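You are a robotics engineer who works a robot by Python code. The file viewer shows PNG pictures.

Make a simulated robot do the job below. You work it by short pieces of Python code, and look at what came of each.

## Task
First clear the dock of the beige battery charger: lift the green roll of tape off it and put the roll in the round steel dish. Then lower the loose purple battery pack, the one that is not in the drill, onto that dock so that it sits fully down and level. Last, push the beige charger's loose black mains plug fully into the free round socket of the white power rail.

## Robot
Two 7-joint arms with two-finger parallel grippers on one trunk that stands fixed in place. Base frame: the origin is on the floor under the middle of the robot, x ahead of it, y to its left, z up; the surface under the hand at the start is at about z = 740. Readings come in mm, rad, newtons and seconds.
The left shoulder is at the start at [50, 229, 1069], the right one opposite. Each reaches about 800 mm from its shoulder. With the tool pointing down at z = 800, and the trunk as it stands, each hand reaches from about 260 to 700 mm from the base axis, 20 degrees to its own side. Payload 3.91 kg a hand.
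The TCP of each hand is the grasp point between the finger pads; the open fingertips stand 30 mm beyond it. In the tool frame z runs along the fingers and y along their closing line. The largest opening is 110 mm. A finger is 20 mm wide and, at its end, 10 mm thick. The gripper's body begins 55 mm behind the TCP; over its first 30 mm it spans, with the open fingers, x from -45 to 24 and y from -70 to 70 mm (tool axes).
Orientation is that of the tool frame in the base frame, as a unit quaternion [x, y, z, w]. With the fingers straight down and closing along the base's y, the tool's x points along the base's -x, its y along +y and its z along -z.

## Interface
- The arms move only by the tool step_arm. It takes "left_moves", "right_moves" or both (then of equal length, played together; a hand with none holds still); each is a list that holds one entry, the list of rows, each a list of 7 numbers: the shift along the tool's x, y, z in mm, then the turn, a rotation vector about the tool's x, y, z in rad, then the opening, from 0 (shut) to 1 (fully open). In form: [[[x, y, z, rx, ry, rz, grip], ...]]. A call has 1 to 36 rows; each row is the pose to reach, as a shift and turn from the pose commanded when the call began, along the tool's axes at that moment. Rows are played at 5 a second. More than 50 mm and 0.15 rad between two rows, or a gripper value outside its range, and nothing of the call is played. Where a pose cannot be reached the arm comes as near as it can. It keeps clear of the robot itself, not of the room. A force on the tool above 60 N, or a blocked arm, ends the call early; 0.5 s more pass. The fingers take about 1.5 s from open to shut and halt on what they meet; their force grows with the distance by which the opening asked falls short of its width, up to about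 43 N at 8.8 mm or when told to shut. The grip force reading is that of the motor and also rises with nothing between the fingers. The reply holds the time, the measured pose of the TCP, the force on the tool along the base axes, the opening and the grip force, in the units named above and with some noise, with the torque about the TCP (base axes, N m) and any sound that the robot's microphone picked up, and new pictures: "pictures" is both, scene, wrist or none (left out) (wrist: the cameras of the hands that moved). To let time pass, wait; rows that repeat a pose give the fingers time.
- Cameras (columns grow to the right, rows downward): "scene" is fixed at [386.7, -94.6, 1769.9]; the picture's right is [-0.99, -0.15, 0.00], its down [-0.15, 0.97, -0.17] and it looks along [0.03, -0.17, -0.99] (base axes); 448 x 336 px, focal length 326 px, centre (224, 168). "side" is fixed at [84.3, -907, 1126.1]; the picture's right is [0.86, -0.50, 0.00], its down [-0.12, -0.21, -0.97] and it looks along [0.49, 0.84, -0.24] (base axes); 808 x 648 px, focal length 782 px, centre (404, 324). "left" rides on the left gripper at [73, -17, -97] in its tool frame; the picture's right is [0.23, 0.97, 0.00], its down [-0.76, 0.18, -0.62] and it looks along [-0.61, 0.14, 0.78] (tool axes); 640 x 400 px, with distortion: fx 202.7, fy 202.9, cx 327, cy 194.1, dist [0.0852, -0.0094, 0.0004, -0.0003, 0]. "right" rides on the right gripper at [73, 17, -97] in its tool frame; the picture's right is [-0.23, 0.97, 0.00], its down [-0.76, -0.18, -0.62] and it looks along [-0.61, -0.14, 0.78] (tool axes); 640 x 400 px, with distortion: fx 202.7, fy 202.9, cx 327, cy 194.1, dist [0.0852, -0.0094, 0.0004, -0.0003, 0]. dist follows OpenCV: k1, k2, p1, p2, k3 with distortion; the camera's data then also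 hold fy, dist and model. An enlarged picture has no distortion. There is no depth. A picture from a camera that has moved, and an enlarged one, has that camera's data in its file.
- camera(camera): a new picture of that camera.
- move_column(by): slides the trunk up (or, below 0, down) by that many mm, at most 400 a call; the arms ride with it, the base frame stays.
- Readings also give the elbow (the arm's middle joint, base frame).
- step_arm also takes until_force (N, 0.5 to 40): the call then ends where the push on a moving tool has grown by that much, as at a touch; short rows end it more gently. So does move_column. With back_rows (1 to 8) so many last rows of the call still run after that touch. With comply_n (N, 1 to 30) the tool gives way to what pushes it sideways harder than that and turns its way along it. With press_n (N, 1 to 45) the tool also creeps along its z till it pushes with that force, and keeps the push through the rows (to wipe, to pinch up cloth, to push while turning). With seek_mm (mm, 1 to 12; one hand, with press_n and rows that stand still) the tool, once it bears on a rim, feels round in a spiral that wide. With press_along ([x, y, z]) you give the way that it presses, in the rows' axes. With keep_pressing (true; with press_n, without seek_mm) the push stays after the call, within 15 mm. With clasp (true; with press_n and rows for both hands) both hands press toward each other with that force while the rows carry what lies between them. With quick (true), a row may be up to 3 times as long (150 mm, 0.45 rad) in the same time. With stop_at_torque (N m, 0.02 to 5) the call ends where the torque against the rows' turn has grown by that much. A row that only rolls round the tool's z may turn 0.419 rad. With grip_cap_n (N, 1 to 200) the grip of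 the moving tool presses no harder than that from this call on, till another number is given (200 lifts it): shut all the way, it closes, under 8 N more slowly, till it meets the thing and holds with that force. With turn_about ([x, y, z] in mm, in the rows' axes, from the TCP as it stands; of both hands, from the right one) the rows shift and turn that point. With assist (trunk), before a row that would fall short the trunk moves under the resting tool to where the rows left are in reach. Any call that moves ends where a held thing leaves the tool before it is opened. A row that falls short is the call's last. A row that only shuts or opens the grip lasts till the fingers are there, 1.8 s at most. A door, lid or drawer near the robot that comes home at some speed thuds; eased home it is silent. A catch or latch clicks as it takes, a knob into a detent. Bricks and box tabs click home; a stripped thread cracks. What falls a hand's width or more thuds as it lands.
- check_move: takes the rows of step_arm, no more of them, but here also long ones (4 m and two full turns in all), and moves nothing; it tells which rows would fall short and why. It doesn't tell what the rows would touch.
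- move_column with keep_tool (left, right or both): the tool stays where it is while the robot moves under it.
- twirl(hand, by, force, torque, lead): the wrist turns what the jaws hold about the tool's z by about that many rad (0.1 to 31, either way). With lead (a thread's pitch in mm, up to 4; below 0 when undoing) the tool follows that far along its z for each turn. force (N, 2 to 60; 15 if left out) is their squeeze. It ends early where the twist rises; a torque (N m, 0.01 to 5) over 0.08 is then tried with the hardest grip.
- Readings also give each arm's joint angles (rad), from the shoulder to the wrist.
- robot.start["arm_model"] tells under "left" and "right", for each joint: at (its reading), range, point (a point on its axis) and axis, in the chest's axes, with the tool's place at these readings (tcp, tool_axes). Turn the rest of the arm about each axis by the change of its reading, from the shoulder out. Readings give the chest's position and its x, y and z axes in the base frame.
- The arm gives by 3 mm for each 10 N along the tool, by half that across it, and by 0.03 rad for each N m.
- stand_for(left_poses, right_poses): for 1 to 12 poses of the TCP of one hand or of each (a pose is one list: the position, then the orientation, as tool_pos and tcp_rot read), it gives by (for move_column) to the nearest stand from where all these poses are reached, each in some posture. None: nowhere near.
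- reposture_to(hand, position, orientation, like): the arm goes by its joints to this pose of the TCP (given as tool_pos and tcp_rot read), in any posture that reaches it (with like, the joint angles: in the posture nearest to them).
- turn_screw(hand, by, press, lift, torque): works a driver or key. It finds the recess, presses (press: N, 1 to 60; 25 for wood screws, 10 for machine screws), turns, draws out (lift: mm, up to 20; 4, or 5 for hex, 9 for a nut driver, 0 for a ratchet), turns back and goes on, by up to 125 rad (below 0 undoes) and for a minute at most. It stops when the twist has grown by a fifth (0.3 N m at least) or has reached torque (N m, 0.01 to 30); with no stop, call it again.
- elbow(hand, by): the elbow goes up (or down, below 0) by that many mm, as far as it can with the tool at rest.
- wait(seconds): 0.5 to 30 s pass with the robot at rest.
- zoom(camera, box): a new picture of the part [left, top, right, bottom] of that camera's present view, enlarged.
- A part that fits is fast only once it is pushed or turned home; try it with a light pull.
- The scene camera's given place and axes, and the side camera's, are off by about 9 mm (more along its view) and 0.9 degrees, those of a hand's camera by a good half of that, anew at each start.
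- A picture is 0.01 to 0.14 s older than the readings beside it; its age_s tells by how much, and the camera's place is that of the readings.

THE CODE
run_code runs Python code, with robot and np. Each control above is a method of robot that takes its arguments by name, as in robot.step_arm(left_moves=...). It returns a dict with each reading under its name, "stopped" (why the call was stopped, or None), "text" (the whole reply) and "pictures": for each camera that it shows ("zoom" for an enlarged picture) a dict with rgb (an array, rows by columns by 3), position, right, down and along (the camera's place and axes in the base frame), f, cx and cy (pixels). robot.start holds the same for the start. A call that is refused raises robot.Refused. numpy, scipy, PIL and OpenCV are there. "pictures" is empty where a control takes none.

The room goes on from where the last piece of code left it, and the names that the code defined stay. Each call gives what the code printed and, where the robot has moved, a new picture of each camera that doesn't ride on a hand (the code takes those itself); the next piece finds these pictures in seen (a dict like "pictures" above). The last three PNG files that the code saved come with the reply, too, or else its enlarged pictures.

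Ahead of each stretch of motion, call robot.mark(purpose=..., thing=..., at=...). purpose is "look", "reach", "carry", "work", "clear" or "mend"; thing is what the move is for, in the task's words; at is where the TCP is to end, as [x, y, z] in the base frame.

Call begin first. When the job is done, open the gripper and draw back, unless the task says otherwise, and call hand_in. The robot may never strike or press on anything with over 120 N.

Request:
begin()

```text
The code runs in /workdir/runs/start0.
time: 0.0
left_tool_pos: [447.5, 54.3, 1103.4]
left_tcp_rot: [0.0, 1.0, 0.0, 0.0]
left_wrist_force: [-0.1, -0.3, 0.3]
left_moment: [0.02, -0.06, 0.0]
left_finger_gap: 110.2
left_gripper_force: 0.0
left_joint angles: [1.871, 0.302, -1.255, 1.424, -1.321, 2.002, -1.918]
left_elbow: [336.0, 304.2, 1164.7]
right_tool_pos: [464.0, -356.6, 1048.9]
right_tcp_rot: [0.0, 1.0, 0.0, 0.0]
right_wrist_force: [-1.0, -0.1, -0.4]
right_moment: [-0.01, 0.01, 0.0]
right_finger_gap: 110.2
right_gripper_force: 0.1
right_joint angles: [-0.552, 2.314, 0.595, 1.538, 2.19, -1.506, 0.365]
right_elbow: [180.3, -447.4, 1247.4]
trunk travel left (down, up): [-289.0, 214.0]
chest position: [-0.1, -1.1, 1070.2]
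chest axes: [[1.0, -0.0004, 0.0], [0.0004, 1.0, 0.0], [0.0, 0.0, 1.0]]
at 0 s; pictures: scene, side
```

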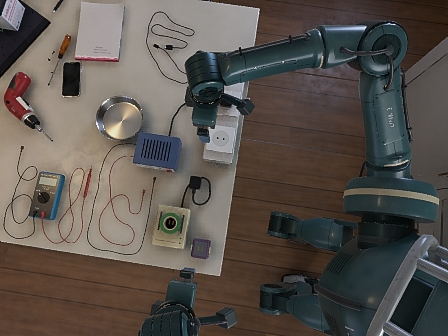

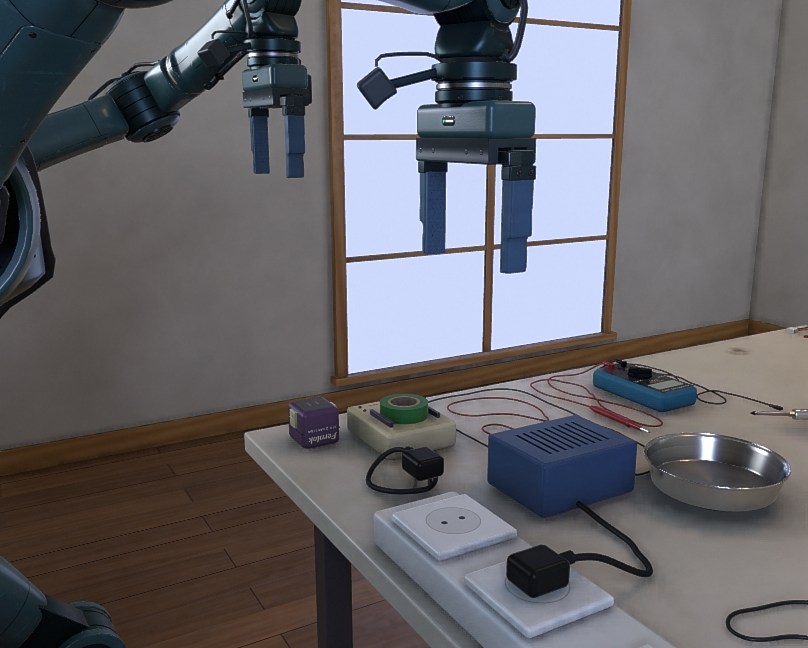

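```python
from PIL import Image
import json
print(robot.start.keys())
for k,v in robot.start.items():
    if k not in('pictures',): print(k, v)
for k,v in robot.start['pictures'].items():
    print(k,{a:b for a,b in v.items() if a!='rgb'})
def save(p,name):
    Image.fromarray(np.asarray(p['rgb']).astype(np.uint8)).save(name)
z1=robot.zoom(camera='scene',box=[140,165,240,270]); print(z1['text'])
save(z1['pictures']['zoom'],'z1.png')
z2=robot.zoom(camera='side',box=[275,370,475,520])
save(z2['pictures']['zoom'],'z2.png')
z3=robot.zoom(camera='side',box=[360,470,660,648])
save(z3['pictures']['zoom'],'z3.png')
print({a:b for a,b in z1['pictures']['zoom'].items() if a!='rgb'})
```

```text
dict_keys(['stopped', 'text', 'time', 'left_tool_pos', 'left_tcp_rot', 'left_wrist_force', 'left_moment', 'left_finger_gap', 'left_gripper_force', 'left_joint angles', 'left_elbow', 'right_tool_pos', 'right_tcp_rot', 'right_wrist_force', 'right_moment', 'right_finger_gap', 'right_gripper_force', 'right_joint angles', 'right_elbow', 'trunk travel left (down, up)', 'chest position', 'chest axes', 'pictures', 'arm_model'])
stopped None
text time: 0.0
left_tool_pos: [447.5, 54.3, 1103.4]
left_tcp_rot: [0.0, 1.0, 0.0, 0.0]
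left_wrist_force: [-0.1, -0.3, 0.3]
left_moment: [0.02, -0.06, 0.0]
left_finger_gap: 110.2
left_gripper_force: 0.0
left_joint angles: [1.871, 0.302, -1.255, 1.424, -1.321, 2.002, -1.918]
left_elbow: [336.0, 304.2, 1164.7]
right_tool_pos: [464.0, -356.6, 1048.9]
right_tcp_rot: [0.0, 1.0, 0.0, 0.0]
right_wrist_force: [-1.0, -0.1, -0.4]
right_moment: [-0.01, 0.01, 0.0]
right_finger_gap: 110.2
right_gripper_force: 0.1
right_joint angles: [-0.552, 2.314, 0.595, 1.538, 2.19, -1.506, 0.365]
right_elbow: [180.3, -447.4, 1247.4]
trunk travel left (down, up): [-289.0, 214.0]
chest position: [-0.1, -1.1, 1070.2]
chest axes: [[1.0, -0.0004, 0.0], [0.0004, 1.0, 0.0], [0.0, 0.0, 1.0]]
time 0.0
left_tool_pos [447.5, 54.3, 1103.4]
left_tcp_rot [0.0, 1.0, 0.0, 0.0]
left_wrist_force [-0.1, -0.3, 0.3]
left_moment [0.02, -0.06, 0.0]
left_finger_gap 110.2
left_gripper_force 0.0
left_joint angles [1.871, 0.302, -1.255, 1.424, -1.321, 2.002, -1.918]
left_elbow [336.0, 304.2, 1164.7]
right_tool_pos [464.0, -356.6, 1048.9]
right_tcp_rot [0.0, 1.0, 0.0, 0.0]
right_wrist_force [-1.0, -0.1, -0.4]
right_moment [-0.01, 0.01, 0.0]
right_finger_gap 110.2
right_gripper_force 0.1
right_joint angles [-0.552, 2.314, 0.595, 1.538, 2.19, -1.506, 0.365]
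right_elbow [180.3, -447.4, 1247.4]
trunk travel left (down, up) [-289.0, 214.0]
chest position [-0.1, -1.1, 1070.2]
chest axes [[1.0, -0.0004, 0.0], [0.0004, 1.0, 0.0], [0.0, 0.0, 1.0]]
arm_model {'left': {'at': [1.87152, 0.30159, -1.25437, 1.42419, -1.32139, 2.00207, -1.91742], 'range': [[-1.15192, 2.96706], [-0.40143, 2.56563], [-2.56563, 2.56563], [0.03491, 2.51327], [-2.86234, 2.86234], [-2.00713, 2.00713], [-3.00197, 3.00197]], 'point': [[50.0, 164.6, 0.0], [50.0, 229.0, 0.0], [134.8, 256.6, 26.3], [336.3, 303.0, 95.3], [383.4, 229.5, 139.9], [446.5, 55.2, 225.2], [446.4, 55.2, 170.2]], 'axis': [[0.0, -1.0, 0.0], [-0.2962, 0.0, 0.9551], [-0.912, -0.2971, -0.2828], [0.3698, -0.2971, -0.8804], [-0.3089, 0.8543, -0.418], [0.9404, 0.3399, -0.0001], [0.0001, 0.0001, 1.0]], 'slides': [False, False, False, False, False, False, False], 'tcp': [446.4, 55.2, 35.2], 'tool_axes': [[-1.0, -0.0002, 0.0001], [-0.0002, 1.0, -0.0001], [-0.0001, -0.0001, -1.0]]}, 'right': {'at': [-0.5524, 2.31483, 0.59603, 1.53833, 2.19004, -1.50674, 0.3653], 'range': [[-1.15192, 2.96706], [-0.40143, 2.56563], [-2.56563, 2.56563], [0.03491, 2.51327], [-2.86234, 2.86234], [-2.00713, 2.00713], [-3.00197, 3.00197]], 'point': [[50.0, -164.6, 0.0], [50.0, -229.0, 0.0], [83.0, -297.4, 53.6], [178.6, -449.5, 177.1], [274.6, -430.3, 182.5], [464.8, -357.6, 169.5], [464.8, -357.6, 114.5]], 'axis': [[0.0, -1.0, 0.0], [-0.8513, 0.0, 0.5247], [0.3553, -0.7358, 0.5765], [-0.1583, 0.5605, 0.8129], [0.9323, 0.3561, -0.0639], [0.3568, -0.9342, -0.0004], [-0.0001, 0.0004, -1.0]], 'slides': [False, False, False, False, False, False, False], 'tcp': [464.7, -357.5, -20.5], 'tool_axes': [[-1.0, 0.0004, 0.0001], [0.0004, 1.0, 0.0004], [-0.0001, 0.0004, -1.0]]}}
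scene {'position': array([ 386.7,  -94.6, 1769.9]), 'right': array([-0.9882, -0.1531,  0.    ]), 'down': array([-0.1509,  0.9736, -0.1711]), 'along': array([ 0.0262, -0.169 , -0.9853]), 'f': 326.4, 'cx': 224.0, 'cy': 168.0, 'age_s': 0.039}
right {'position': array([ 391.6, -340.8, 1146.7]), 'right': array([2.276e-01, 9.738e-01, 5.000e-04]), 'down': array([ 0.7618, -0.1784,  0.6227]), 'along': array([ 0.6064, -0.1414, -0.7825]), 'f': 202.7, 'cx': 327.0, 'cy': 194.1, 'fy': 202.9, 'dist': array([ 0.0852, -0.0094,  0.0004, -0.0003,  0.    ]), 'model': 'radial', 'age_s': 0.033}
left {'position': array([ 373.3,   38.9, 1201.1]), 'right': array([-0.2275,  0.9738, -0.0013]), 'down': array([0.7613, 0.1787, 0.6233]), 'along': array([ 0.6072,  0.1408, -0.7819]), 'f': 202.7, 'cx': 327.0, 'cy': 194.1, 'fy': 202.9, 'dist': array([ 0.0852, -0.0094,  0.0004, -0.0003,  0.    ]), 'model': 'radial', 'age_s': 0.036}
side {'position': array([  84.3, -907. , 1126.1]), 'right': array([ 0.8635, -0.5043,  0.    ]), 'down': array([-0.1201, -0.2057, -0.9712]), 'along': array([ 0.4898,  0.8387, -0.2382]), 'f': 781.9, 'cx': 404.0, 'cy': 324.0, 'age_s': 0.028}
3.20 times; it has an f, cx and cy of its own
{'position': array([ 386.7,  -94.6, 1769.9]), 'right': array([-0.9882, -0.1531,  0.    ]), 'down': array([-0.1509,  0.9736, -0.1711]), 'along': array([ 0.0262, -0.169 , -0.9853]), 'f': 1044.5, 'cx': 332.8, 'cy': 9.6, 'age_s': 0.039}
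at 0 s; pictures: z1.png, z2.png, z3.png
```

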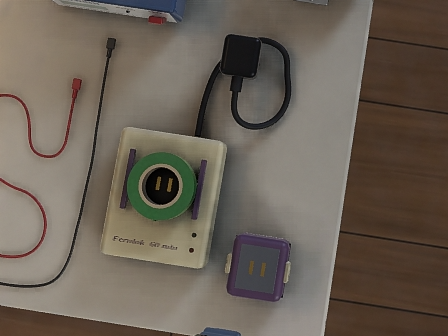

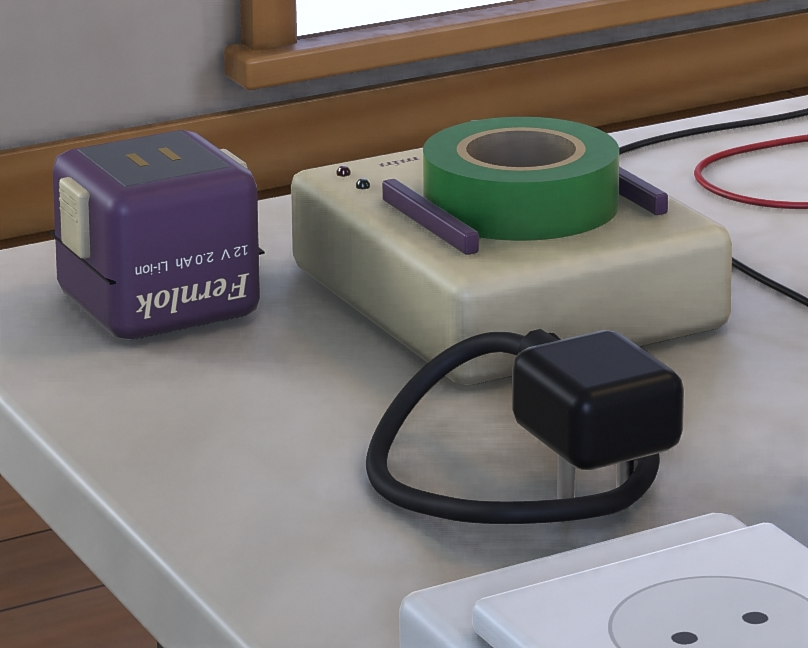

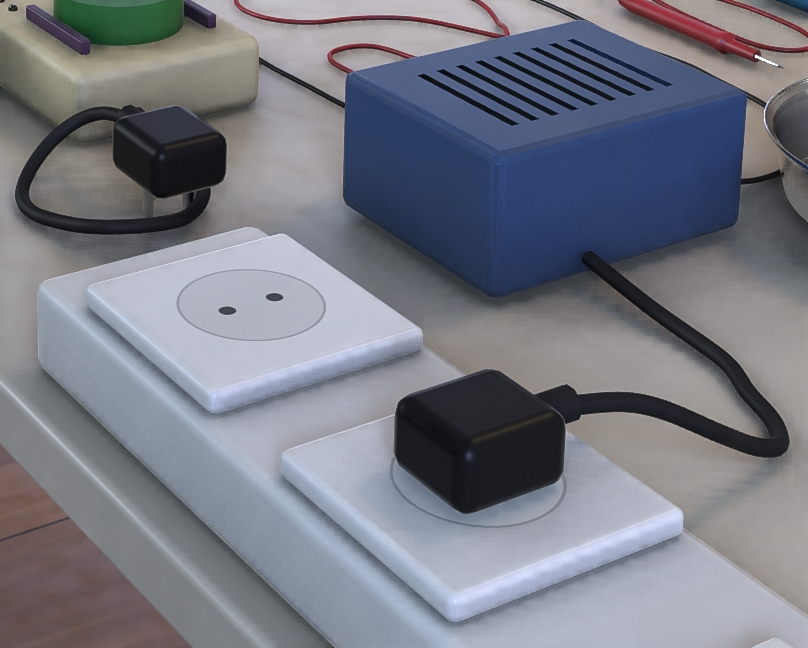

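```python
def zoom(cam,box,name=None):
    z=robot.zoom(camera=cam,box=box)['pictures']['zoom']
    if name: save(z,name)
    return z
za=zoom('side',[280,385,355,455],'z1.png')
zb=zoom('scene',[180,230,222,268],'z2.png')
zc=zoom('scene',[0,60,70,140],'z3.png')
```

```text
at 0 s; pictures: z1.png, z2.png, z3.png
```

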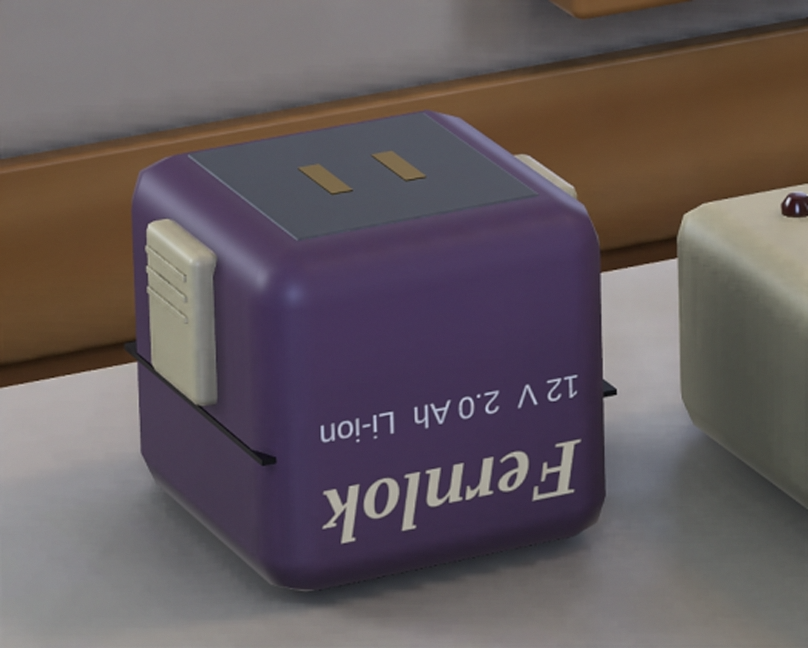

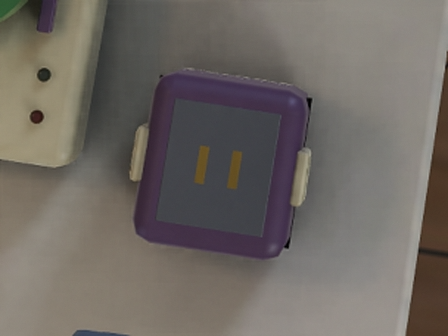

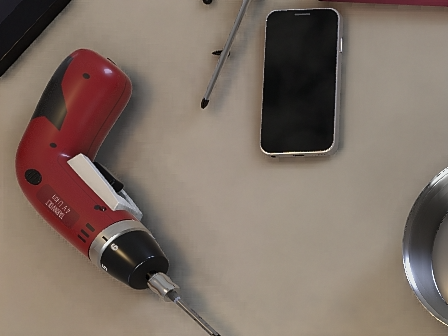

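```python
L0=robot.camera(camera='left')['pictures']['left']; save(L0,'l.png')
R0=robot.camera(camera='right')['pictures']['right']; save(R0,'r.png')
```

```text
at 0 s; pictures: l.png, r.png
```

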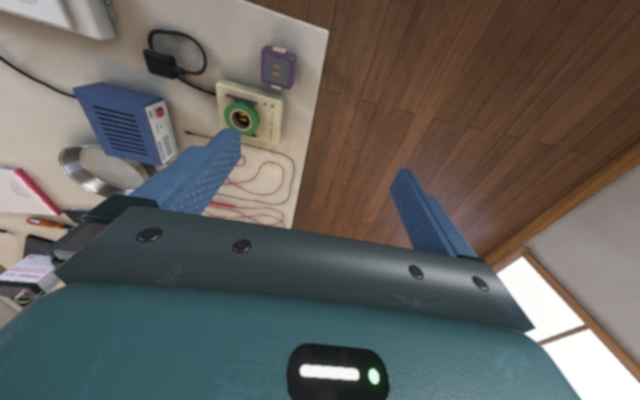

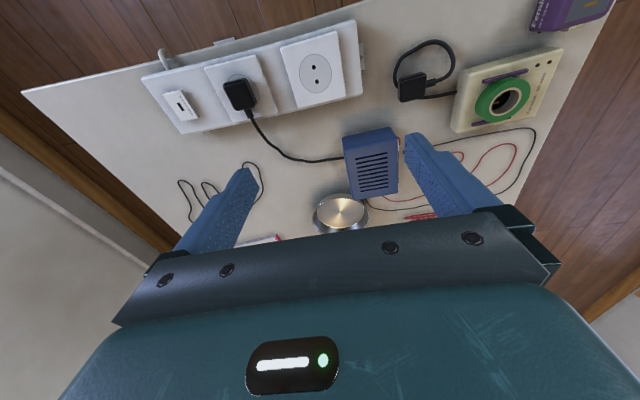

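```python
zl1=zoom('left',[200,35,320,150],'z1.png')
zr1=zoom('right',[440,0,630,140],'z2.png')
zr2=zoom('right',[270,10,470,135],'z3.png')
for z in (zl1,zr1,zr2): print({a:b for a,b in z.items() if a!='rgb'}, z['rgb'].shape)
```

```text
{'position': array([ 373.3,   38.9, 1201.1]), 'right': array([-0.2275,  0.9738, -0.0013]), 'down': array([0.7613, 0.1787, 0.6233]), 'along': array([ 0.6072,  0.1408, -0.7819]), 'f': 734.0, 'cx': 554.4, 'cy': 551.0, 'age_s': 0.036} (397, 640, 3)
{'position': array([ 391.6, -340.8, 1146.7]), 'right': array([2.276e-01, 9.738e-01, 5.000e-04]), 'down': array([ 0.7618, -0.1784,  0.6227]), 'along': array([ 0.6064, -0.1414, -0.7825]), 'f': 610.9, 'cx': -244.6, 'cy': 542.0, 'age_s': 0.033} (397, 640, 3)
{'position': array([ 391.6, -340.8, 1146.7]), 'right': array([2.276e-01, 9.738e-01, 5.000e-04]), 'down': array([ 0.7618, -0.1784,  0.6227]), 'along': array([ 0.6064, -0.1414, -0.7825]), 'f': 670.7, 'cx': 186.0, 'cy': 579.3, 'age_s': 0.033} (397, 640, 3)
at 0 s; pictures: z1.png, z2.png, z3.png
```

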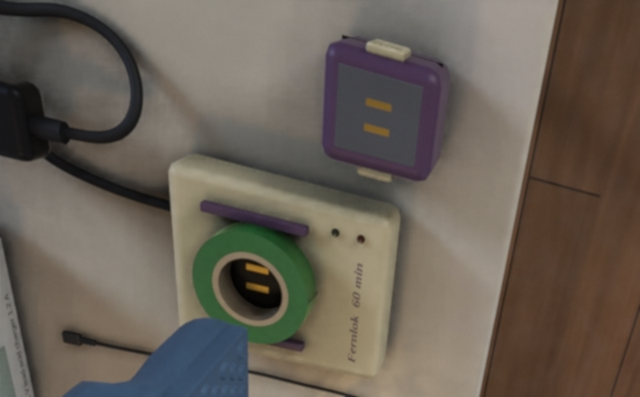

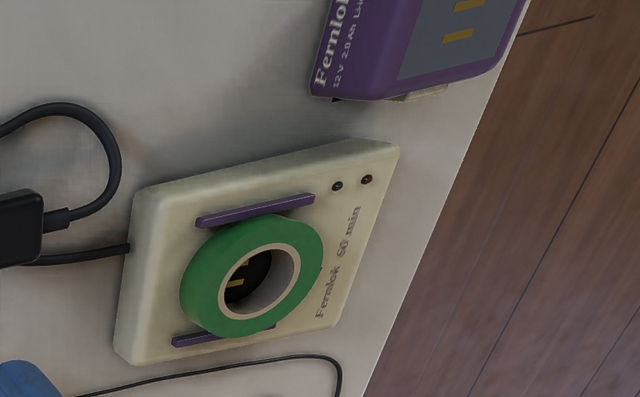

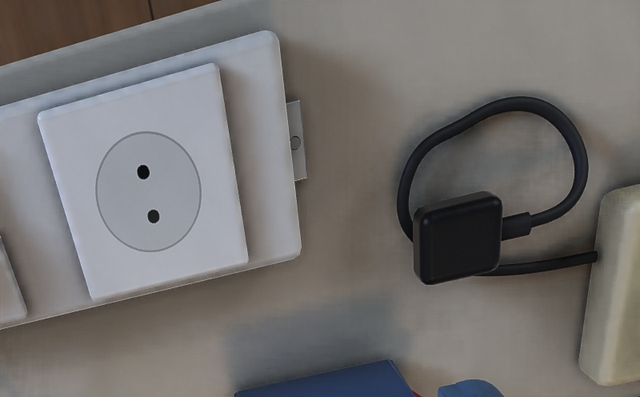

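```python
def up(z,name,s=2):
    im=Image.fromarray(np.asarray(z['rgb']).astype(np.uint8)); im=im.resize((im.width*s,im.height*s),Image.BICUBIC); im.save(name)
sA=zoom('scene',[146,200,216,262]); up(sA,'z1.png')
sB=zoom('scene',[180,115,260,210]); up(sB,'z2.png')
sC=zoom('scene',[85,85,185,180]); up(sC,'z3.png')
```

```text
at 0 s; pictures: z1.png, z2.png, z3.png
```

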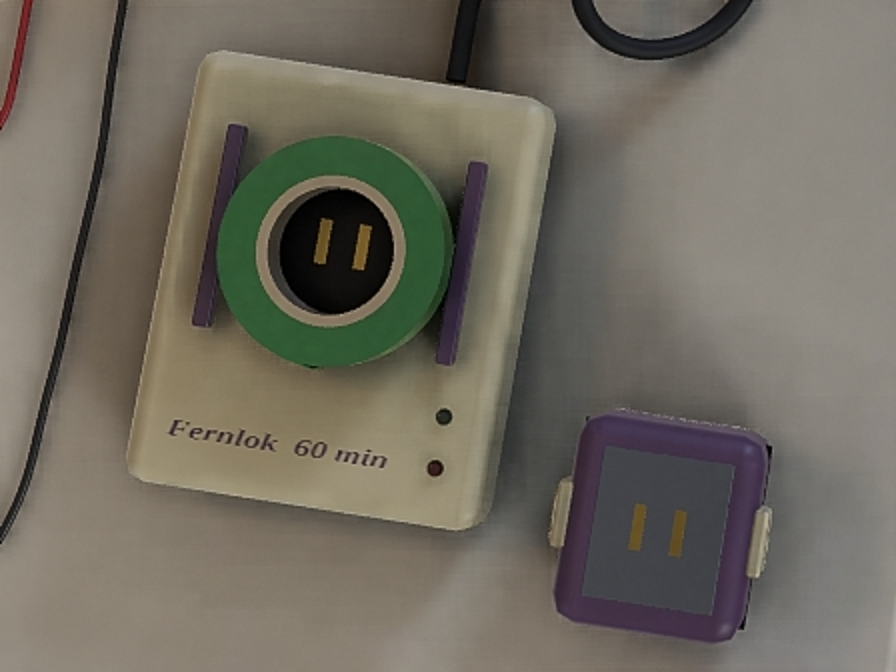

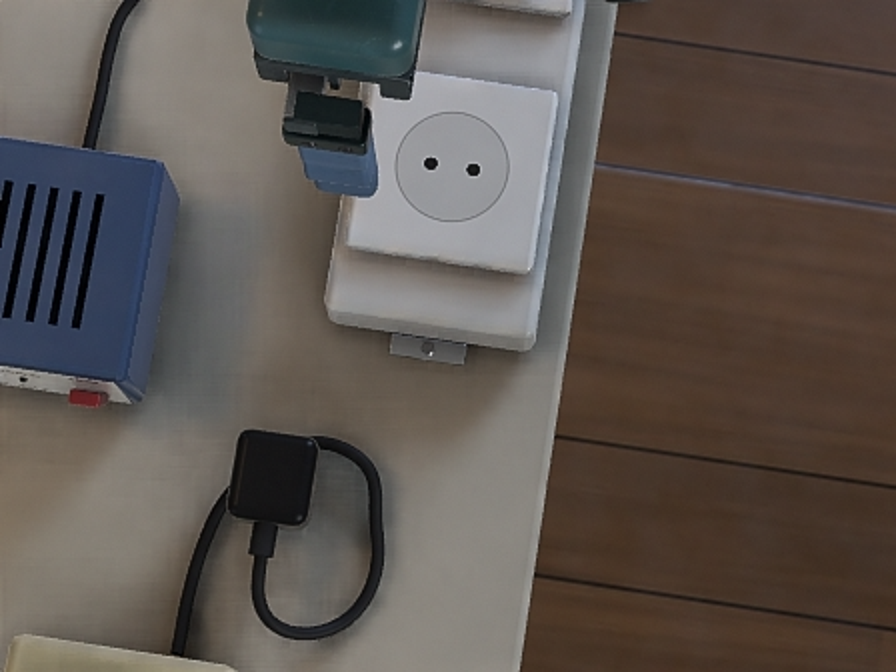

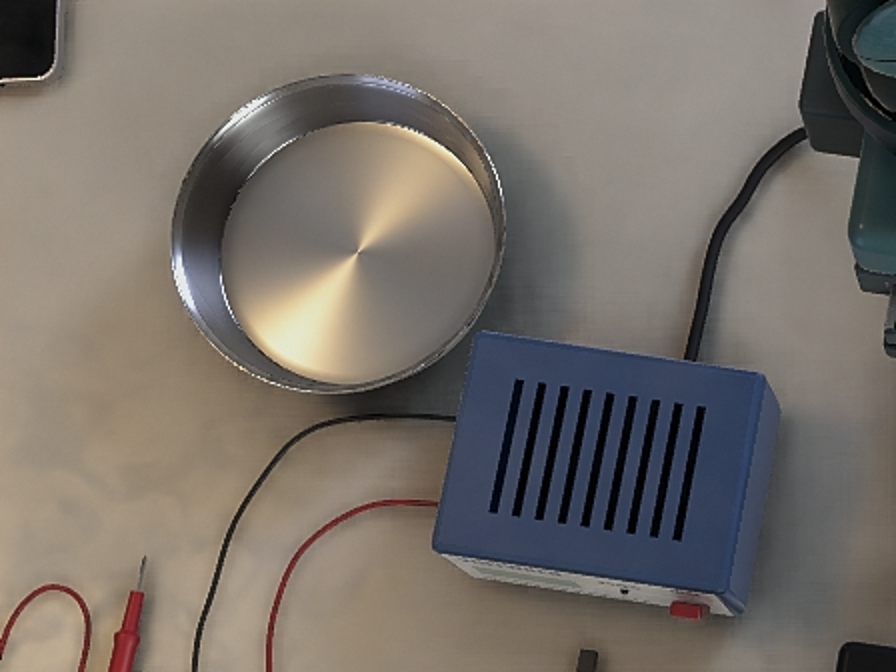

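```python
dA=zoom('side',[340,380,465,470],'z1.png')
dB=zoom('side',[360,430,460,505],'z2.png')
dC=zoom('side',[630,410,800,530],'z3.png')
```

```text
at 0 s; pictures: z1.png, z2.png, z3.png
```

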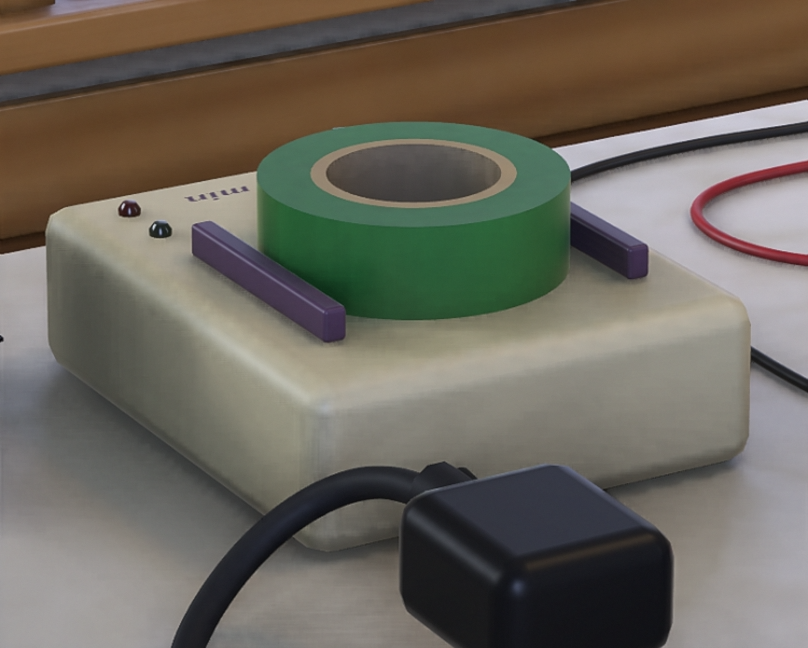

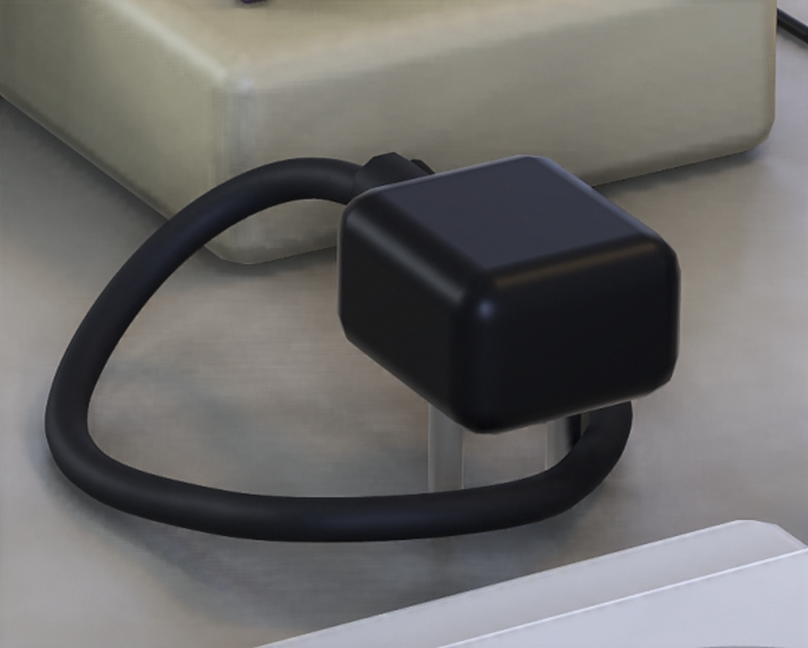

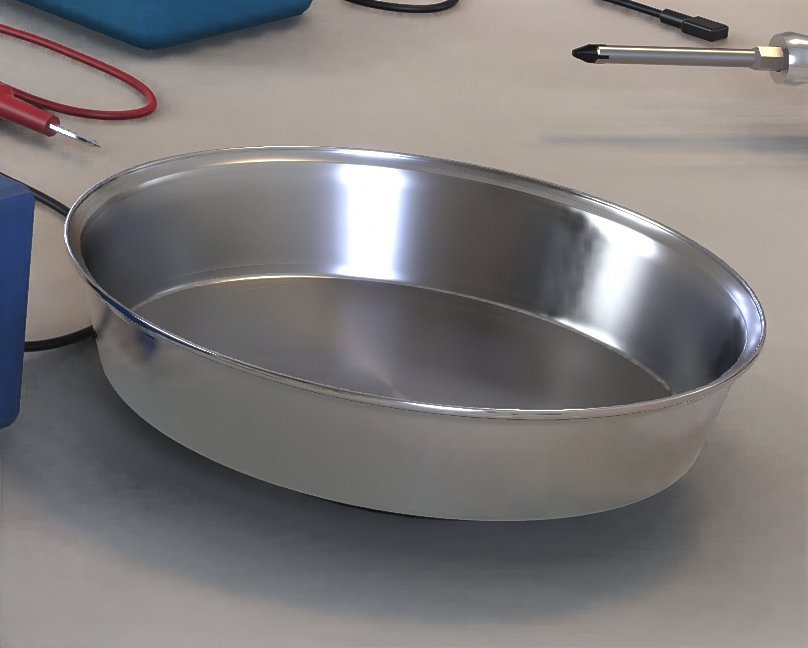

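```python
fR=zoom('side',[400,150,560,290],'z1.png')
fL=zoom('side',[230,95,330,190],'z2.png')
fS=zoom('scene',[170,255,210,295]); up(fS,'z3.png')
def proj(p,P):
    d=np.asarray(P,float)-p['position']
    x=d@p['right']/(d@p['along']); y=d@p['down']/(d@p['along'])
    if 'dist' in p:
        k1,k2,p1,p2,k3=p['dist']; r2=x*x+y*y; s=1+k1*r2+k2*r2*r2+k3*r2**3
        x,y=x*s+2*p1*x*y+p2*(r2+2*x*x), y*s+p1*(r2+2*y*y)+2*p2*x*y
    return np.array([p['f']*x+p['cx'],p.get('fy',p['f'])*y+p['cy']]).T
for h,z in (('right',fR),('left',fL),('left',fS)):
    t=np.array(robot.start[h+'_tool_pos'])
    for sy in(-1,1):
        for yy in (55,65):
            for sx in(-10,10):
                print(h,sx,sy*yy,proj(z,t+[sx,sy*yy,-30]).round(1))
```

```text
right -10 -55 [455.9 560. ]
right 10 -55 [548.6 550. ]
right -10 -65 [491.2 568.7]
right 10 -65 [584.5 558.5]
right -10 55 [122.8 477. ]
right 10 55 [208.1 469.5]
right -10 65 [ 96.7 470.5]
right 10 65 [181.4 463.2]
left -10 -55 [392.2 560. ]
left 10 -55 [497.4 556.9]
left -10 -65 [413.3 562.8]
left 10 -65 [519.2 559.6]
left -10 55 [183.4 532.8]
left 10 55 [281.3 530.2]
left -10 65 [166.3 530.6]
left 10 65 [263.5 528. ]
left -10 -55 [246.   97.5]
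left 10 -55 [165.6  84.6]
left -10 -65 [252.9  55.8]
left 10 -65 [172.7  42.9]
left -10 55 [167.8 570.7]
left 10 55 [ 85.2 557. ]
left -10 65 [160.5 615.1]
left 10 65 [ 77.6 601.3]
at 0 s; pictures: z1.png, z2.png, z3.png
```

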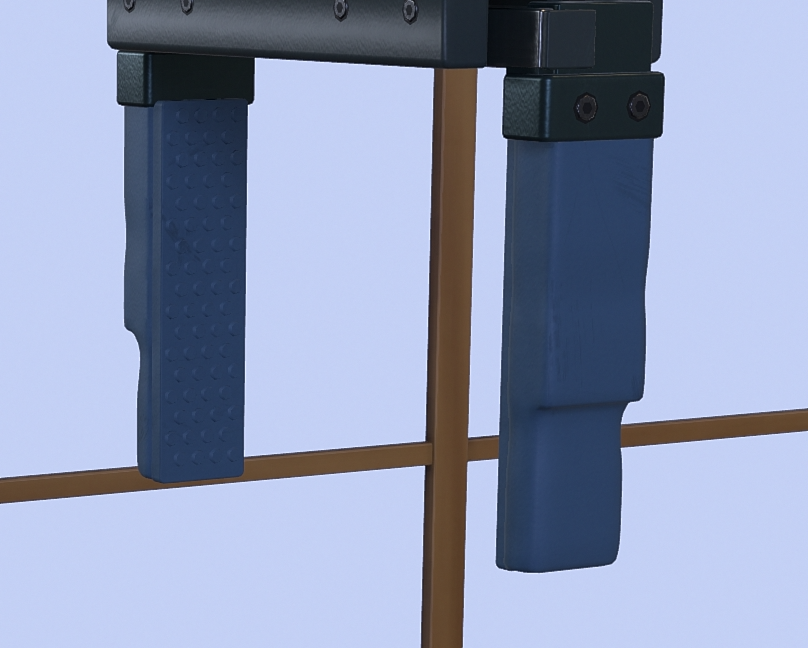

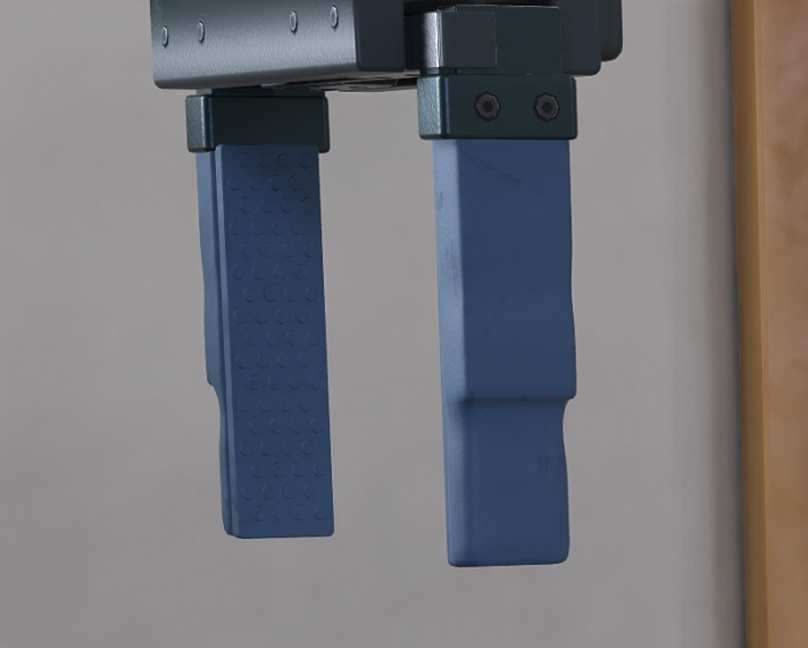

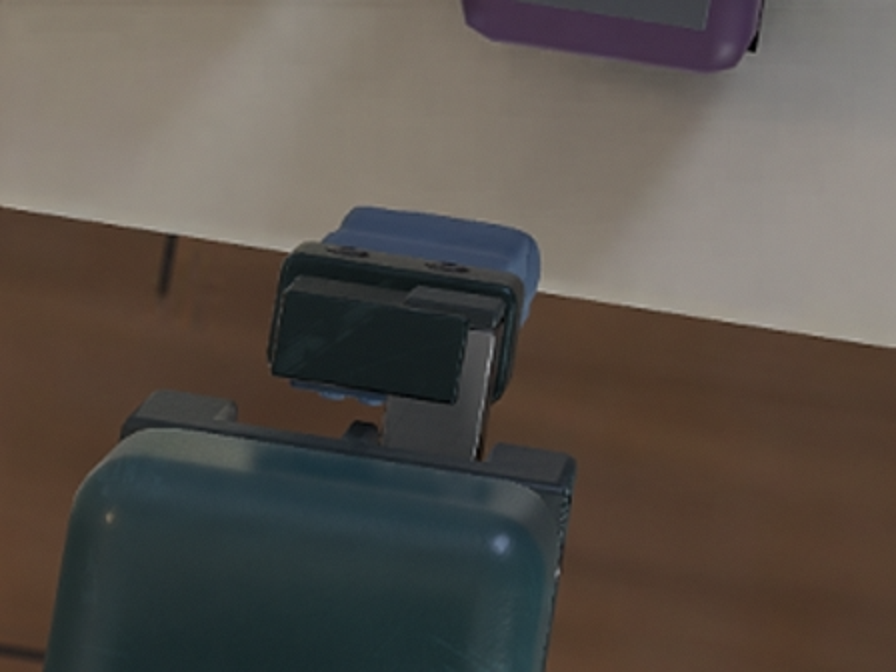

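```python
from PIL import ImageDraw
def mosaic(ims,name,cols=2):
    w=max(i.width for i in ims);h=max(i.height for i in ims)
    M=Image.new('RGB',(w*cols,h*((len(ims)+cols-1)//cols)))
    for k,i in enumerate(ims): M.paste(i,((k%cols)*w,(k//cols)*h))
    M.save(name)
def pim(z): return Image.fromarray(np.asarray(z['rgb']).astype(np.uint8))
hl1=zoom('left',[180,115,276,175]); hl2=zoom('left',[360,155,456,215])
hr1=zoom('right',[196,150,292,210]); hr2=zoom('right',[376,120,472,180])
ims=[]
for h,z,sy in (('left',hl1,-1),('left',hl2,1),('right',hr1,-1),('right',hr2,1)):
    t=np.array(robot.start[h+'_tool_pos']); im=pim(z); d=ImageDraw.Draw(im)
    for yy in (55,65):
        for sx in(-10,10):
            q=proj(z,t+[sx,sy*yy,-30]); print(h,sx,sy*yy,q.round(1)); d.ellipse([q[0]-2,q[1]-2,q[0]+2,q[1]+2],fill='red' if yy==55 else 'yellow')
    ims.append(im)
mosaic(ims[:2],'z1.png');mosaic(ims[2:],'z2.png')
```

```text
left -10 -55 [420.7 134.9]
left 10 -55 [423.3 309. ]
left -10 -65 [314.8 112.4]
left 10 -65 [326.3 290.1]
left -10 55 [285.2  94. ]
left 10 55 [210.2 233.8]
left -10 65 [368.  111.5]
left 10 65 [287.4 248.9]
right -10 -55 [357.6 114.1]
right 10 -55 [433.8 256. ]
right -10 -65 [274.3 131.9]
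right 10 -65 [356.2 271.2]
right -10 55 [227.4  87.7]
right 10 55 [225.1 264.3]
right -10 65 [334.   64.9]
right 10 65 [322.7 245.2]
at 0 s; pictures: z1.png, z2.png
```

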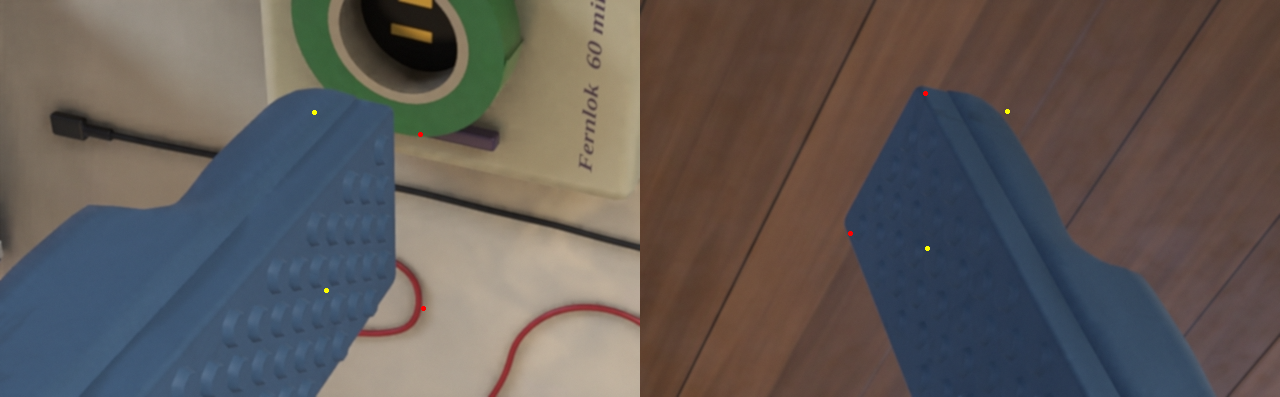

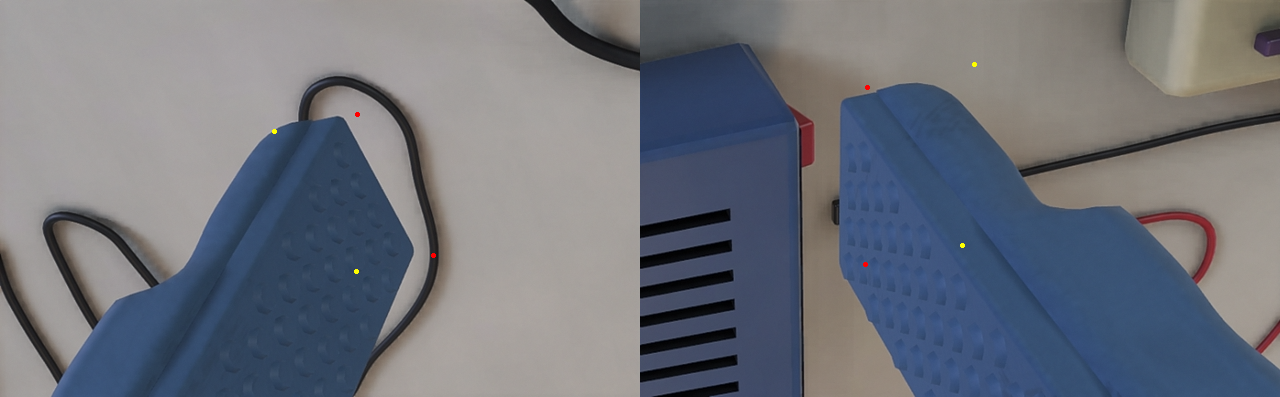

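```python
from scipy.spatial.transform import Rotation as Rot
from scipy.optimize import least_squares
for i in range(2):
    r=robot.camera(camera='left'); print(r['text'], r['pictures']['left']['position'], list(r.keys()))
zs3=z3['pictures']['zoom']
def Rc(p):
    M=np.stack([p['right'],p['down'],p['along']],1); U,_,V=np.linalg.svd(M); return U@V
CAL={c:np.zeros(6) for c in('scene','side','left','right')}
def corr(p,c,cal=None):
    d=(cal or CAL)[c]; R=Rc(p); q=dict(p)
    q['position']=p['position']+R@d[:3]; R2=R@Rot.from_rotvec(d[3:]).as_matrix()
    q['right'],q['down'],q['along']=R2.T; return q
OBS=[]
def ob(c,p,s,sig=0.25,**pts):
    pp={a:b for a,b in p.items() if a!='rgb'}
    f0={'scene':326.4,'side':781.9,'left':202.7,'right':202.7}[c]
    for n,uv in pts.items(): OBS.append((c,pp,np.array(uv,float)/s,n,max(1.0/s,sig*p['f']/ (f0 if c!='side' else 500)*0.6)))
ob('scene',sA,2,bcP=(637.5,527),bcM=(677.5,533),ledG=(444,416),ledR=(435,468),dcP=(323.5,241),dcM=(362.5,247),bPM=(604,446),bMM=(735,465),bMP=(712,615),bPP=(582,596),ribMM=(478,163),ribMP=(445,363),ribPM=(238,125),ribPP=(202,325),tape=(331,251))
ob('scene',sB,2,hP=(431,163.5),hM=(473.5,170),screw=(428,347))
ob('scene',sC,2,dish=(358,253),probe=(145,556))
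ob('side',dC,1,dish=(391,383),probe=(101,147))
ob('side',za,1,bcM=(326,178.5),bcP=(399.5,165.5),bMP=(188,155),bPP=(425,112),bPM=(541,195),bMM=(299,239))
ob('side',dA,1,ledR=(129,208),ledG=(160,228),tape=(413.5,173),ribMM=(335,309),ribMP=(203,223),ribPM=(638,246))
ob('side',zs3,1,hM=(227.5,310.5),hP=(274.5,297))
ob('left',zl1,1,bcM=(378.5,105),bcP=(376.5,130.5),ledG=(335,232),ledR=(360,239),dcM=(257,269),dcP=(257,289),bMM=(338,63),bMP=(423,86),bPP=(415,167),bPM=(334,146),tape=(250.5,289))
ob('right',zr1,1,bcP=(458,36),ledG=(338,186),ledR=(367,179),tape=(259.5,282))
ob('right',zr2,1,hM=(143,172),hP=(153,216),screw=(295,142))
FIX={}
tl=np.array([446.4,55.5,1104.4]); tr=np.array([464.6,-357.6,1049.5])
for h,t in(('L',tl),('R',tr)):
    for a,sx in(('m',-1),('p',1)):
        for b,sy in(('m',-1),('p',1)):
            FIX[h+a+b]=t+[10*sx,55*sy,-30]
ob('left',hl1,1,0.5,Lmm=(394,106),Lpm=(395,281)); ob('left',hl2,1,0.5,Lmp=(279,85),Lpp=(204,224))
ob('right',hr1,1,0.5,Rmm=(342,115),Rpm=(415,252)); ob('right',hr2,1,0.5,Rmp=(201,99),Rpp=(200,270))
ob('side',fR,1,0.6,Rmp=(159,484),Rpp=(244,477),Rmm=(495,567)); ob('side',fL,1,0.5,Lmp=(237,539),Lpp=(334,536),Lmm=(446,565))
def ray(p,uv):
    if 'dist' in p:
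        import cv2
        K=np.array([[p['f'],0,p['cx']],[0,p['fy'],p['cy']],[0,0,1]])
        x,y=cv2.undistortPointsIter(np.array([[uv]],float),K,np.array(p['dist']),None,None,(3,50,1e-9))[0,0]
    else: x=(uv[0]-p['cx'])/p['f']; y=(uv[1]-p['cy'])/p['f']
    d=p['along']+x*p['right']+y*p['down']; return p['position'],d/np.linalg.norm(d)
def onz(p,uv,z):
    o,d=ray(p,uv); return o+d*(z-o[2])/d[2]
def tri(rays):
    A=np.zeros((3,3));b=np.zeros(3)
    for o,d in rays:
        M=np.eye(3)-np.outer(d,d);A+=M;b+=M@o
    return np.linalg.solve(A,b)
PT={}
def BA(verbose=True):
    global CAL
    from collections import Counter
    cnt=Counter(o[3] for o in OBS)
    names=[n for n in cnt if n not in FIX and cnt[n]>1]
    obs=[o for o in OBS if o[3] in FIX or o[3] in names]
    cams=list(CAL)
    x0=np.concatenate([CAL[c] for c in cams]+[tri([ray(corr(o[1],o[0]),o[2]) for o in obs if o[3]==n]) for n in names])
    def un(x): return {c:x[6*i:6*i+6] for i,c in enumerate(cams)},{**FIX,**{n:x[24+3*i:27+3*i] for i,n in enumerate(names)}}
    def res(x):
        cal,P=un(x); r=[]; cache={}
        for c,p,uv,n,s in obs:
            if id(p) not in cache: cache[id(p)]=corr(p,c,cal)
            r+=list((proj(cache[id(p)],P[n])-uv)/s)
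        for c in cams:
            k=1 if c in('scene','side') else 0.55
            r+=list(cal[c]/(k*np.array([5,5,8,.009,.009,.009])))
        return np.array(r)
    S=least_squares(res,x0,x_scale='jac',loss='soft_l1',f_scale=2)
    CAL,P=un(S.x); PT.update(P)
    sd=np.sqrt(np.diag(np.linalg.inv(S.jac.T@S.jac)))
    if verbose:
        for c in cams: print(c,CAL[c][:3].round(1),np.degrees(CAL[c][3:]).round(2))
        for i,n in enumerate(names): print(n,P[n].round(1),sd[24+3*i:27+3*i].round(1))
        r=res(S.x); print('rms',np.sqrt((r**2).mean()))
        for i,o in enumerate(obs):
            if np.abs(r[2*i:2*i+2]).max()>2: print('res',o[0],o[3],r[2*i:2*i+2].round(1))
BA()
```

```text
taken [ 373.3   38.9 1201.1] ['stopped', 'text', 'taken', 'pictures']
taken [ 373.3   38.9 1201.1] ['stopped', 'text', 'taken', 'pictures']
scene [-2.6 -4.6  0.4] [ 0.64 -0.06  0.26]
side [ 1.2 -1.  -4.4] [ 0.03 -0.61 -0.2 ]
left [3.  1.6 1.7] [ 0.08  0.11 -0.6 ]
right [ 0.8 -0.2 -1.4] [-0.43  0.26 -0.25]
bcP [456.7 -30.1 791.2] [0.9 0.9 1. ]
bcM [445.7 -30.1 791.3] [0.9 0.9 1. ]
ledG [514.7 -50.5 777.4] [0.9 0.9 1.1]
ledR [514.7 -36.5 777.3] [0.9 1.  1.1]
dcP [556.2 -92.2 778.2] [1.2 0.9 2.6]
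dcM [545.2 -92.3 777.2] [1.2 0.9 2.5]
bPM [468.9 -50.  791. ] [0.9 0.9 1. ]
bMM [433.3 -50.1 791.1] [0.9 0.9 1. ]
bMP [433.1 -10.5 790.8] [0.9 0.9 1. ]
bPP [468.8 -10.1 790.9] [0.9 1.  1. ]
ribMM [ 516.8 -119.6  782.7] [0.9 0.8 1.1]
ribMP [516.8 -65.  782.7] [0.9 0.9 1.1]
ribPM [ 584.3 -120.   783.2] [1.  0.9 1.2]
tape [550.6 -90.1 795. ] [0.9 0.9 1.1]
hP [ 452.7 -369.7  785.7] [0.9 0.6 1. ]
hM [ 433.9 -369.6  785.6] [0.9 0.6 1. ]
screw [ 443.  -295.   748.2] [1.  0.6 2.7]
dish [ 770.  -389.7  755.3] [1.4 1.2 1.7]
probe [ 839.  -237.4  747.2] [1.7 1.1 1.9]
rms 0.5093324218253108
at 0 s; pictures: none, as the robot has not moved
```

```python
def T2(*obs):
    rs=[ray(corr(p,c),np.array(uv,float)/s) for c,p,s,uv in obs]; P=tri(rs)
    return P.round(1),[round(float(np.linalg.norm(np.cross(P-o,d))),1) for o,d in rs]
S0=robot.start['pictures']['scene'];D0=robot.start['pictures']['side']
print('table corner',T2(('scene',S0,1,(220,275.5)),('side',D0,1,(245,433)),('left',L0,1,(329,30))))
print('box top -x-y',T2(('scene',sC,2,(765,373)),('side',zs3,1,(497,156))))
print('box top +x-y',T2(('scene',sC,2,(477,332)),('side',zs3,1,(745,93))))
print('box top -x+y',T2(('scene',sC,2,(727,594)),('side',zs3,1,(347,73))))
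print('box top +x+y',T2(('scene',sC,2,(433,547)),('side',zs3,1,(580,20))))
# dish rim fit
def circfit(obs,x0):
    def res(x):
        return [np.linalg.norm(onz(corr(p,c),np.array(uv,float)/s,x[2])[:2]-x[:2])-x[3] for c,p,s,uvs in obs for uv in uvs]
    S=least_squares(res,x0); return S.x.round(1),np.abs(S.fun).max().round(1)
print('rim',circfit([('scene',sC,2,[(172,250),(350,73),(506,225),(330,393),(230,116),(460,338)]),('side',dC,1,[(65,235),(290,146),(766,335),(530,416),(200,350),(600,198)])],[770,-390,780,75]))
print('floor',circfit([('scene',sC,2,[(221,255),(360,122),(496,250),(350,384)]),('side',dC,1,[(135,308),(310,276),(500,305),(670,390)])],[770,-390,750,60]))
print('tape',circfit([('scene',sA,2,[(217,251),(335,136),(445,251),(335,367)]),('side',dA,1,[(257,175),(413,122),(570,172),(413,226)])],[550,-90,795,30]))
cs=corr(sA,'scene')
for n,uv,z in [('ch -x-y',(558,100),773),('ch +x-y',(203,48),773),('ch +x+y',(124,479),773),('ch -x+y',(482,534),773),('bat +x',(567,515),786),('bat -x',(755,545),786),('bat -y',(680,420),786),('bat +y',(645,632),786),('latch+x',(553,510),784),('latch-x',(769,543),784),('latch-x a',(765,508),784),('latch-x b',(755,578),784)]:
    print(n,onz(cs,np.array(uv)/2,z).round(1))
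cd=corr(za,'side')
def onp(p,uv,ax,v):
    o,d=ray(p,uv); return (o+d*(v-o[ax])/d[ax]).round(1)
print('bat bottom',onp(cd,(450,565),1,-56), 'ridge',onp(cd,(265,463),0,423),onp(cd,(127,345),0,423),'latch',onp(cd,(197,262),0,422),onp(cd,(197,404),0,422),onp(cd,(148,224),0,422))
print('charger bottom',onp(corr(dA,'side'),(680,474),1,-141))
print('plug top',T2(('scene',sB,2,(272,478)),('side',dB,1,(512,212)),('right',zr2,1,(462,240))))
```

```text
table corner (array([382.2,  43.1, 739. ]), [1.3, 0.7, 1.8])
box top -x-y (array([ 566. , -348.5,  804.3]), [0.1, 0.1])
box top +x-y (array([ 693.3, -348.3,  803.6]), [0.1, 0.1])
box top -x+y (array([ 566.4, -251. ,  803. ]), [0.9, 0.9])
box top +x+y (array([ 693. , -251.6,  803.5]), [0.4, 0.4])
rim (array([ 769.9, -390.5,  783.9,   75.2]), np.float64(0.9))
floor (array([ 770. , -390.5,  754.6,   63.1]), np.float64(0.3))
tape (array([550.7, -90.1, 795.1,  30.9]), np.float64(0.2))
ch -x-y [ 498.9 -140.4  773. ]
ch +x-y [ 599.9 -139.9  773. ]
ch +x+y [599.6 -20.5 773. ]
ch -x+y [499.7 -20.7 773. ]
bat +x [476.4 -30.1 786. ]
bat -x [424.8 -29.9 786. ]
bat -y [450.2 -59.5 786. ]
bat +y [450.5  -3.  786. ]
latch+x [480.5 -30.7 784. ]
latch-x [421.2 -30.8 784. ]
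latch-x a [423.7 -39.8 784. ]
latch-x b [423.5 -21.2 784. ]
bat bottom [451.4 -56.  742.4] ridge [423.  -60.8 764.6] [423.  -10.8 764.7] latch [422.  -41.1 786.9] [422.  -39.3 765.9] [422.  -23.2 786.7]
charger bottom [ 581.4 -141.   743.7]
plug top (array([ 499. , -222.4,  783.3]), [0.9, 1.3, 1.6])
at 0 s; pictures: none, as the robot has not moved
```

```python
RD=Rot.from_quat([0,1,0,0])
def Rz(a): return Rot.from_euler('z',a,degrees=True)
def Ry(a): return Rot.from_euler('y',a,degrees=True)
def Rx(a): return Rot.from_euler('x',a,degrees=True)
def lean(th,az): return Rz(az)*Ry(-th)*RD
CMD={'left':[tl.copy(),RD,1.0],'right':[tr.copy(),RD,1.0]}
def rel(h,P,R,g,base=None):
    p0,R0_,_=base or CMD[h]
    return [float(v) for v in list(R0_.inv().apply(np.array(P,float)-p0))+list((R0_.inv()*R).as_rotvec())+[g]]
def pose(P,R): return [float(v) for v in list(P)+list(R.as_quat())]
def tapeTCP(c,zb,th,az):
    R=lean(th,az); u=Rz(az).apply([1,0,0]); s=np.sin(np.radians(th))
    tip=np.array([c[0],c[1],zb+3.5+10*s])+6*u
    return tip-30*R.apply([0,0,1]),R
for th in (30,35,40,45):
  for az in (8,15):
    a=tapeTCP((550.7,-90.1),776,th,az); b=tapeTCP((758,-394),754.6,th,az)
    print(th,az,b[0].round(0),robot.stand_for(right_poses=[pose(*a),pose(*b)])['text'])
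    print('   ',robot.check_move(right_moves=[[rel('right',a[0]+[0,0,80],a[1],1),rel('right',*a,1),rel('right',a[0]+[0,0,80],a[1],1),rel('right',b[0]+[0,0,90],b[1],1),rel('right',*b,1)]])['text'])
```

```text
30 8 [ 749. -395.  789.] by: None
    right hand would fall short: row 1, 2, 3, 4, 5 (row 1: joint 1, 2 at its end (1 is at the shoulder); short by 44.0 mm and 0.07 rad; no clear posture reaches the last pose from here; with assist the robot looks for a place from which the rows are in reach)
30 15 [ 749. -396.  789.] by: None
    right hand would fall short: row 1, 2, 3, 4, 5 (row 1: joint 1, 2 at its end (1 is at the shoulder); short by 34.0 mm and 0.07 rad; no clear posture reaches the last pose from here; with assist the robot looks for a place from which the rows are in reach)
35 8 [ 747. -396.  788.] by: None
    right hand would fall short: row 1, 2, 3, 4, 5 (row 1: joint 1, 2 at its end (1 is at the shoulder); short by 35.0 mm and 0.07 rad; no clear posture reaches the last pose from here; with assist the robot looks for a place from which the rows are in reach)
35 15 [ 747. -397.  788.] by: None
    right hand would fall short: row 1, 2, 3, 4, 5 (row 1: joint 1, 2 at its end (1 is at the shoulder); short by 24.0 mm and 0.052 rad; no clear posture reaches the last pose from here; with assist the robot looks for a place from which the rows are in reach)
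40 8 [ 745. -396.  788.] by: None
    right hand would fall short: row 1, 2, 3, 4, 5 (row 1: joint 1, 2 at its end (1 is at the shoulder); short by 30.0 mm and 0.07 rad; the last pose is in reach with the trunk moved by -50.0 mm; with assist the robot looks for a place from which the rows are in reach)
40 15 [ 745. -397.  788.] by: None
    right hand would fall short: row 1, 2, 3, 4, 5 (row 1: joint 1, 2 at its end (1 is at the shoulder); short by 18.0 mm and 0.035 rad; the last pose is in reach with the trunk moved by -100.0 mm; with assist the robot looks for a place from which the rows are in reach)
45 8 [ 743. -396.  786.] by: None
    right hand would fall short: row 1, 2, 3, 4, 5 (row 1: joint 1, 2 at its end (1 is at the shoulder); short by 28.0 mm and 0.07 rad; another posture of the arm reaches the last pose; with assist the robot looks for a place from which the rows are in reach)
45 15 [ 743. -398.  786.] by: None
    right hand would fall short: row 1, 2, 3, 4, 5 (row 1: joint 1, 2 at its end (1 is at the shoulder); short by 14.0 mm and 0.035 rad; the last pose is in reach with the trunk moved by -50.0 mm; with assist the robot looks for a place from which the rows are in reach)
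at 0 s; pictures: scene, side
```

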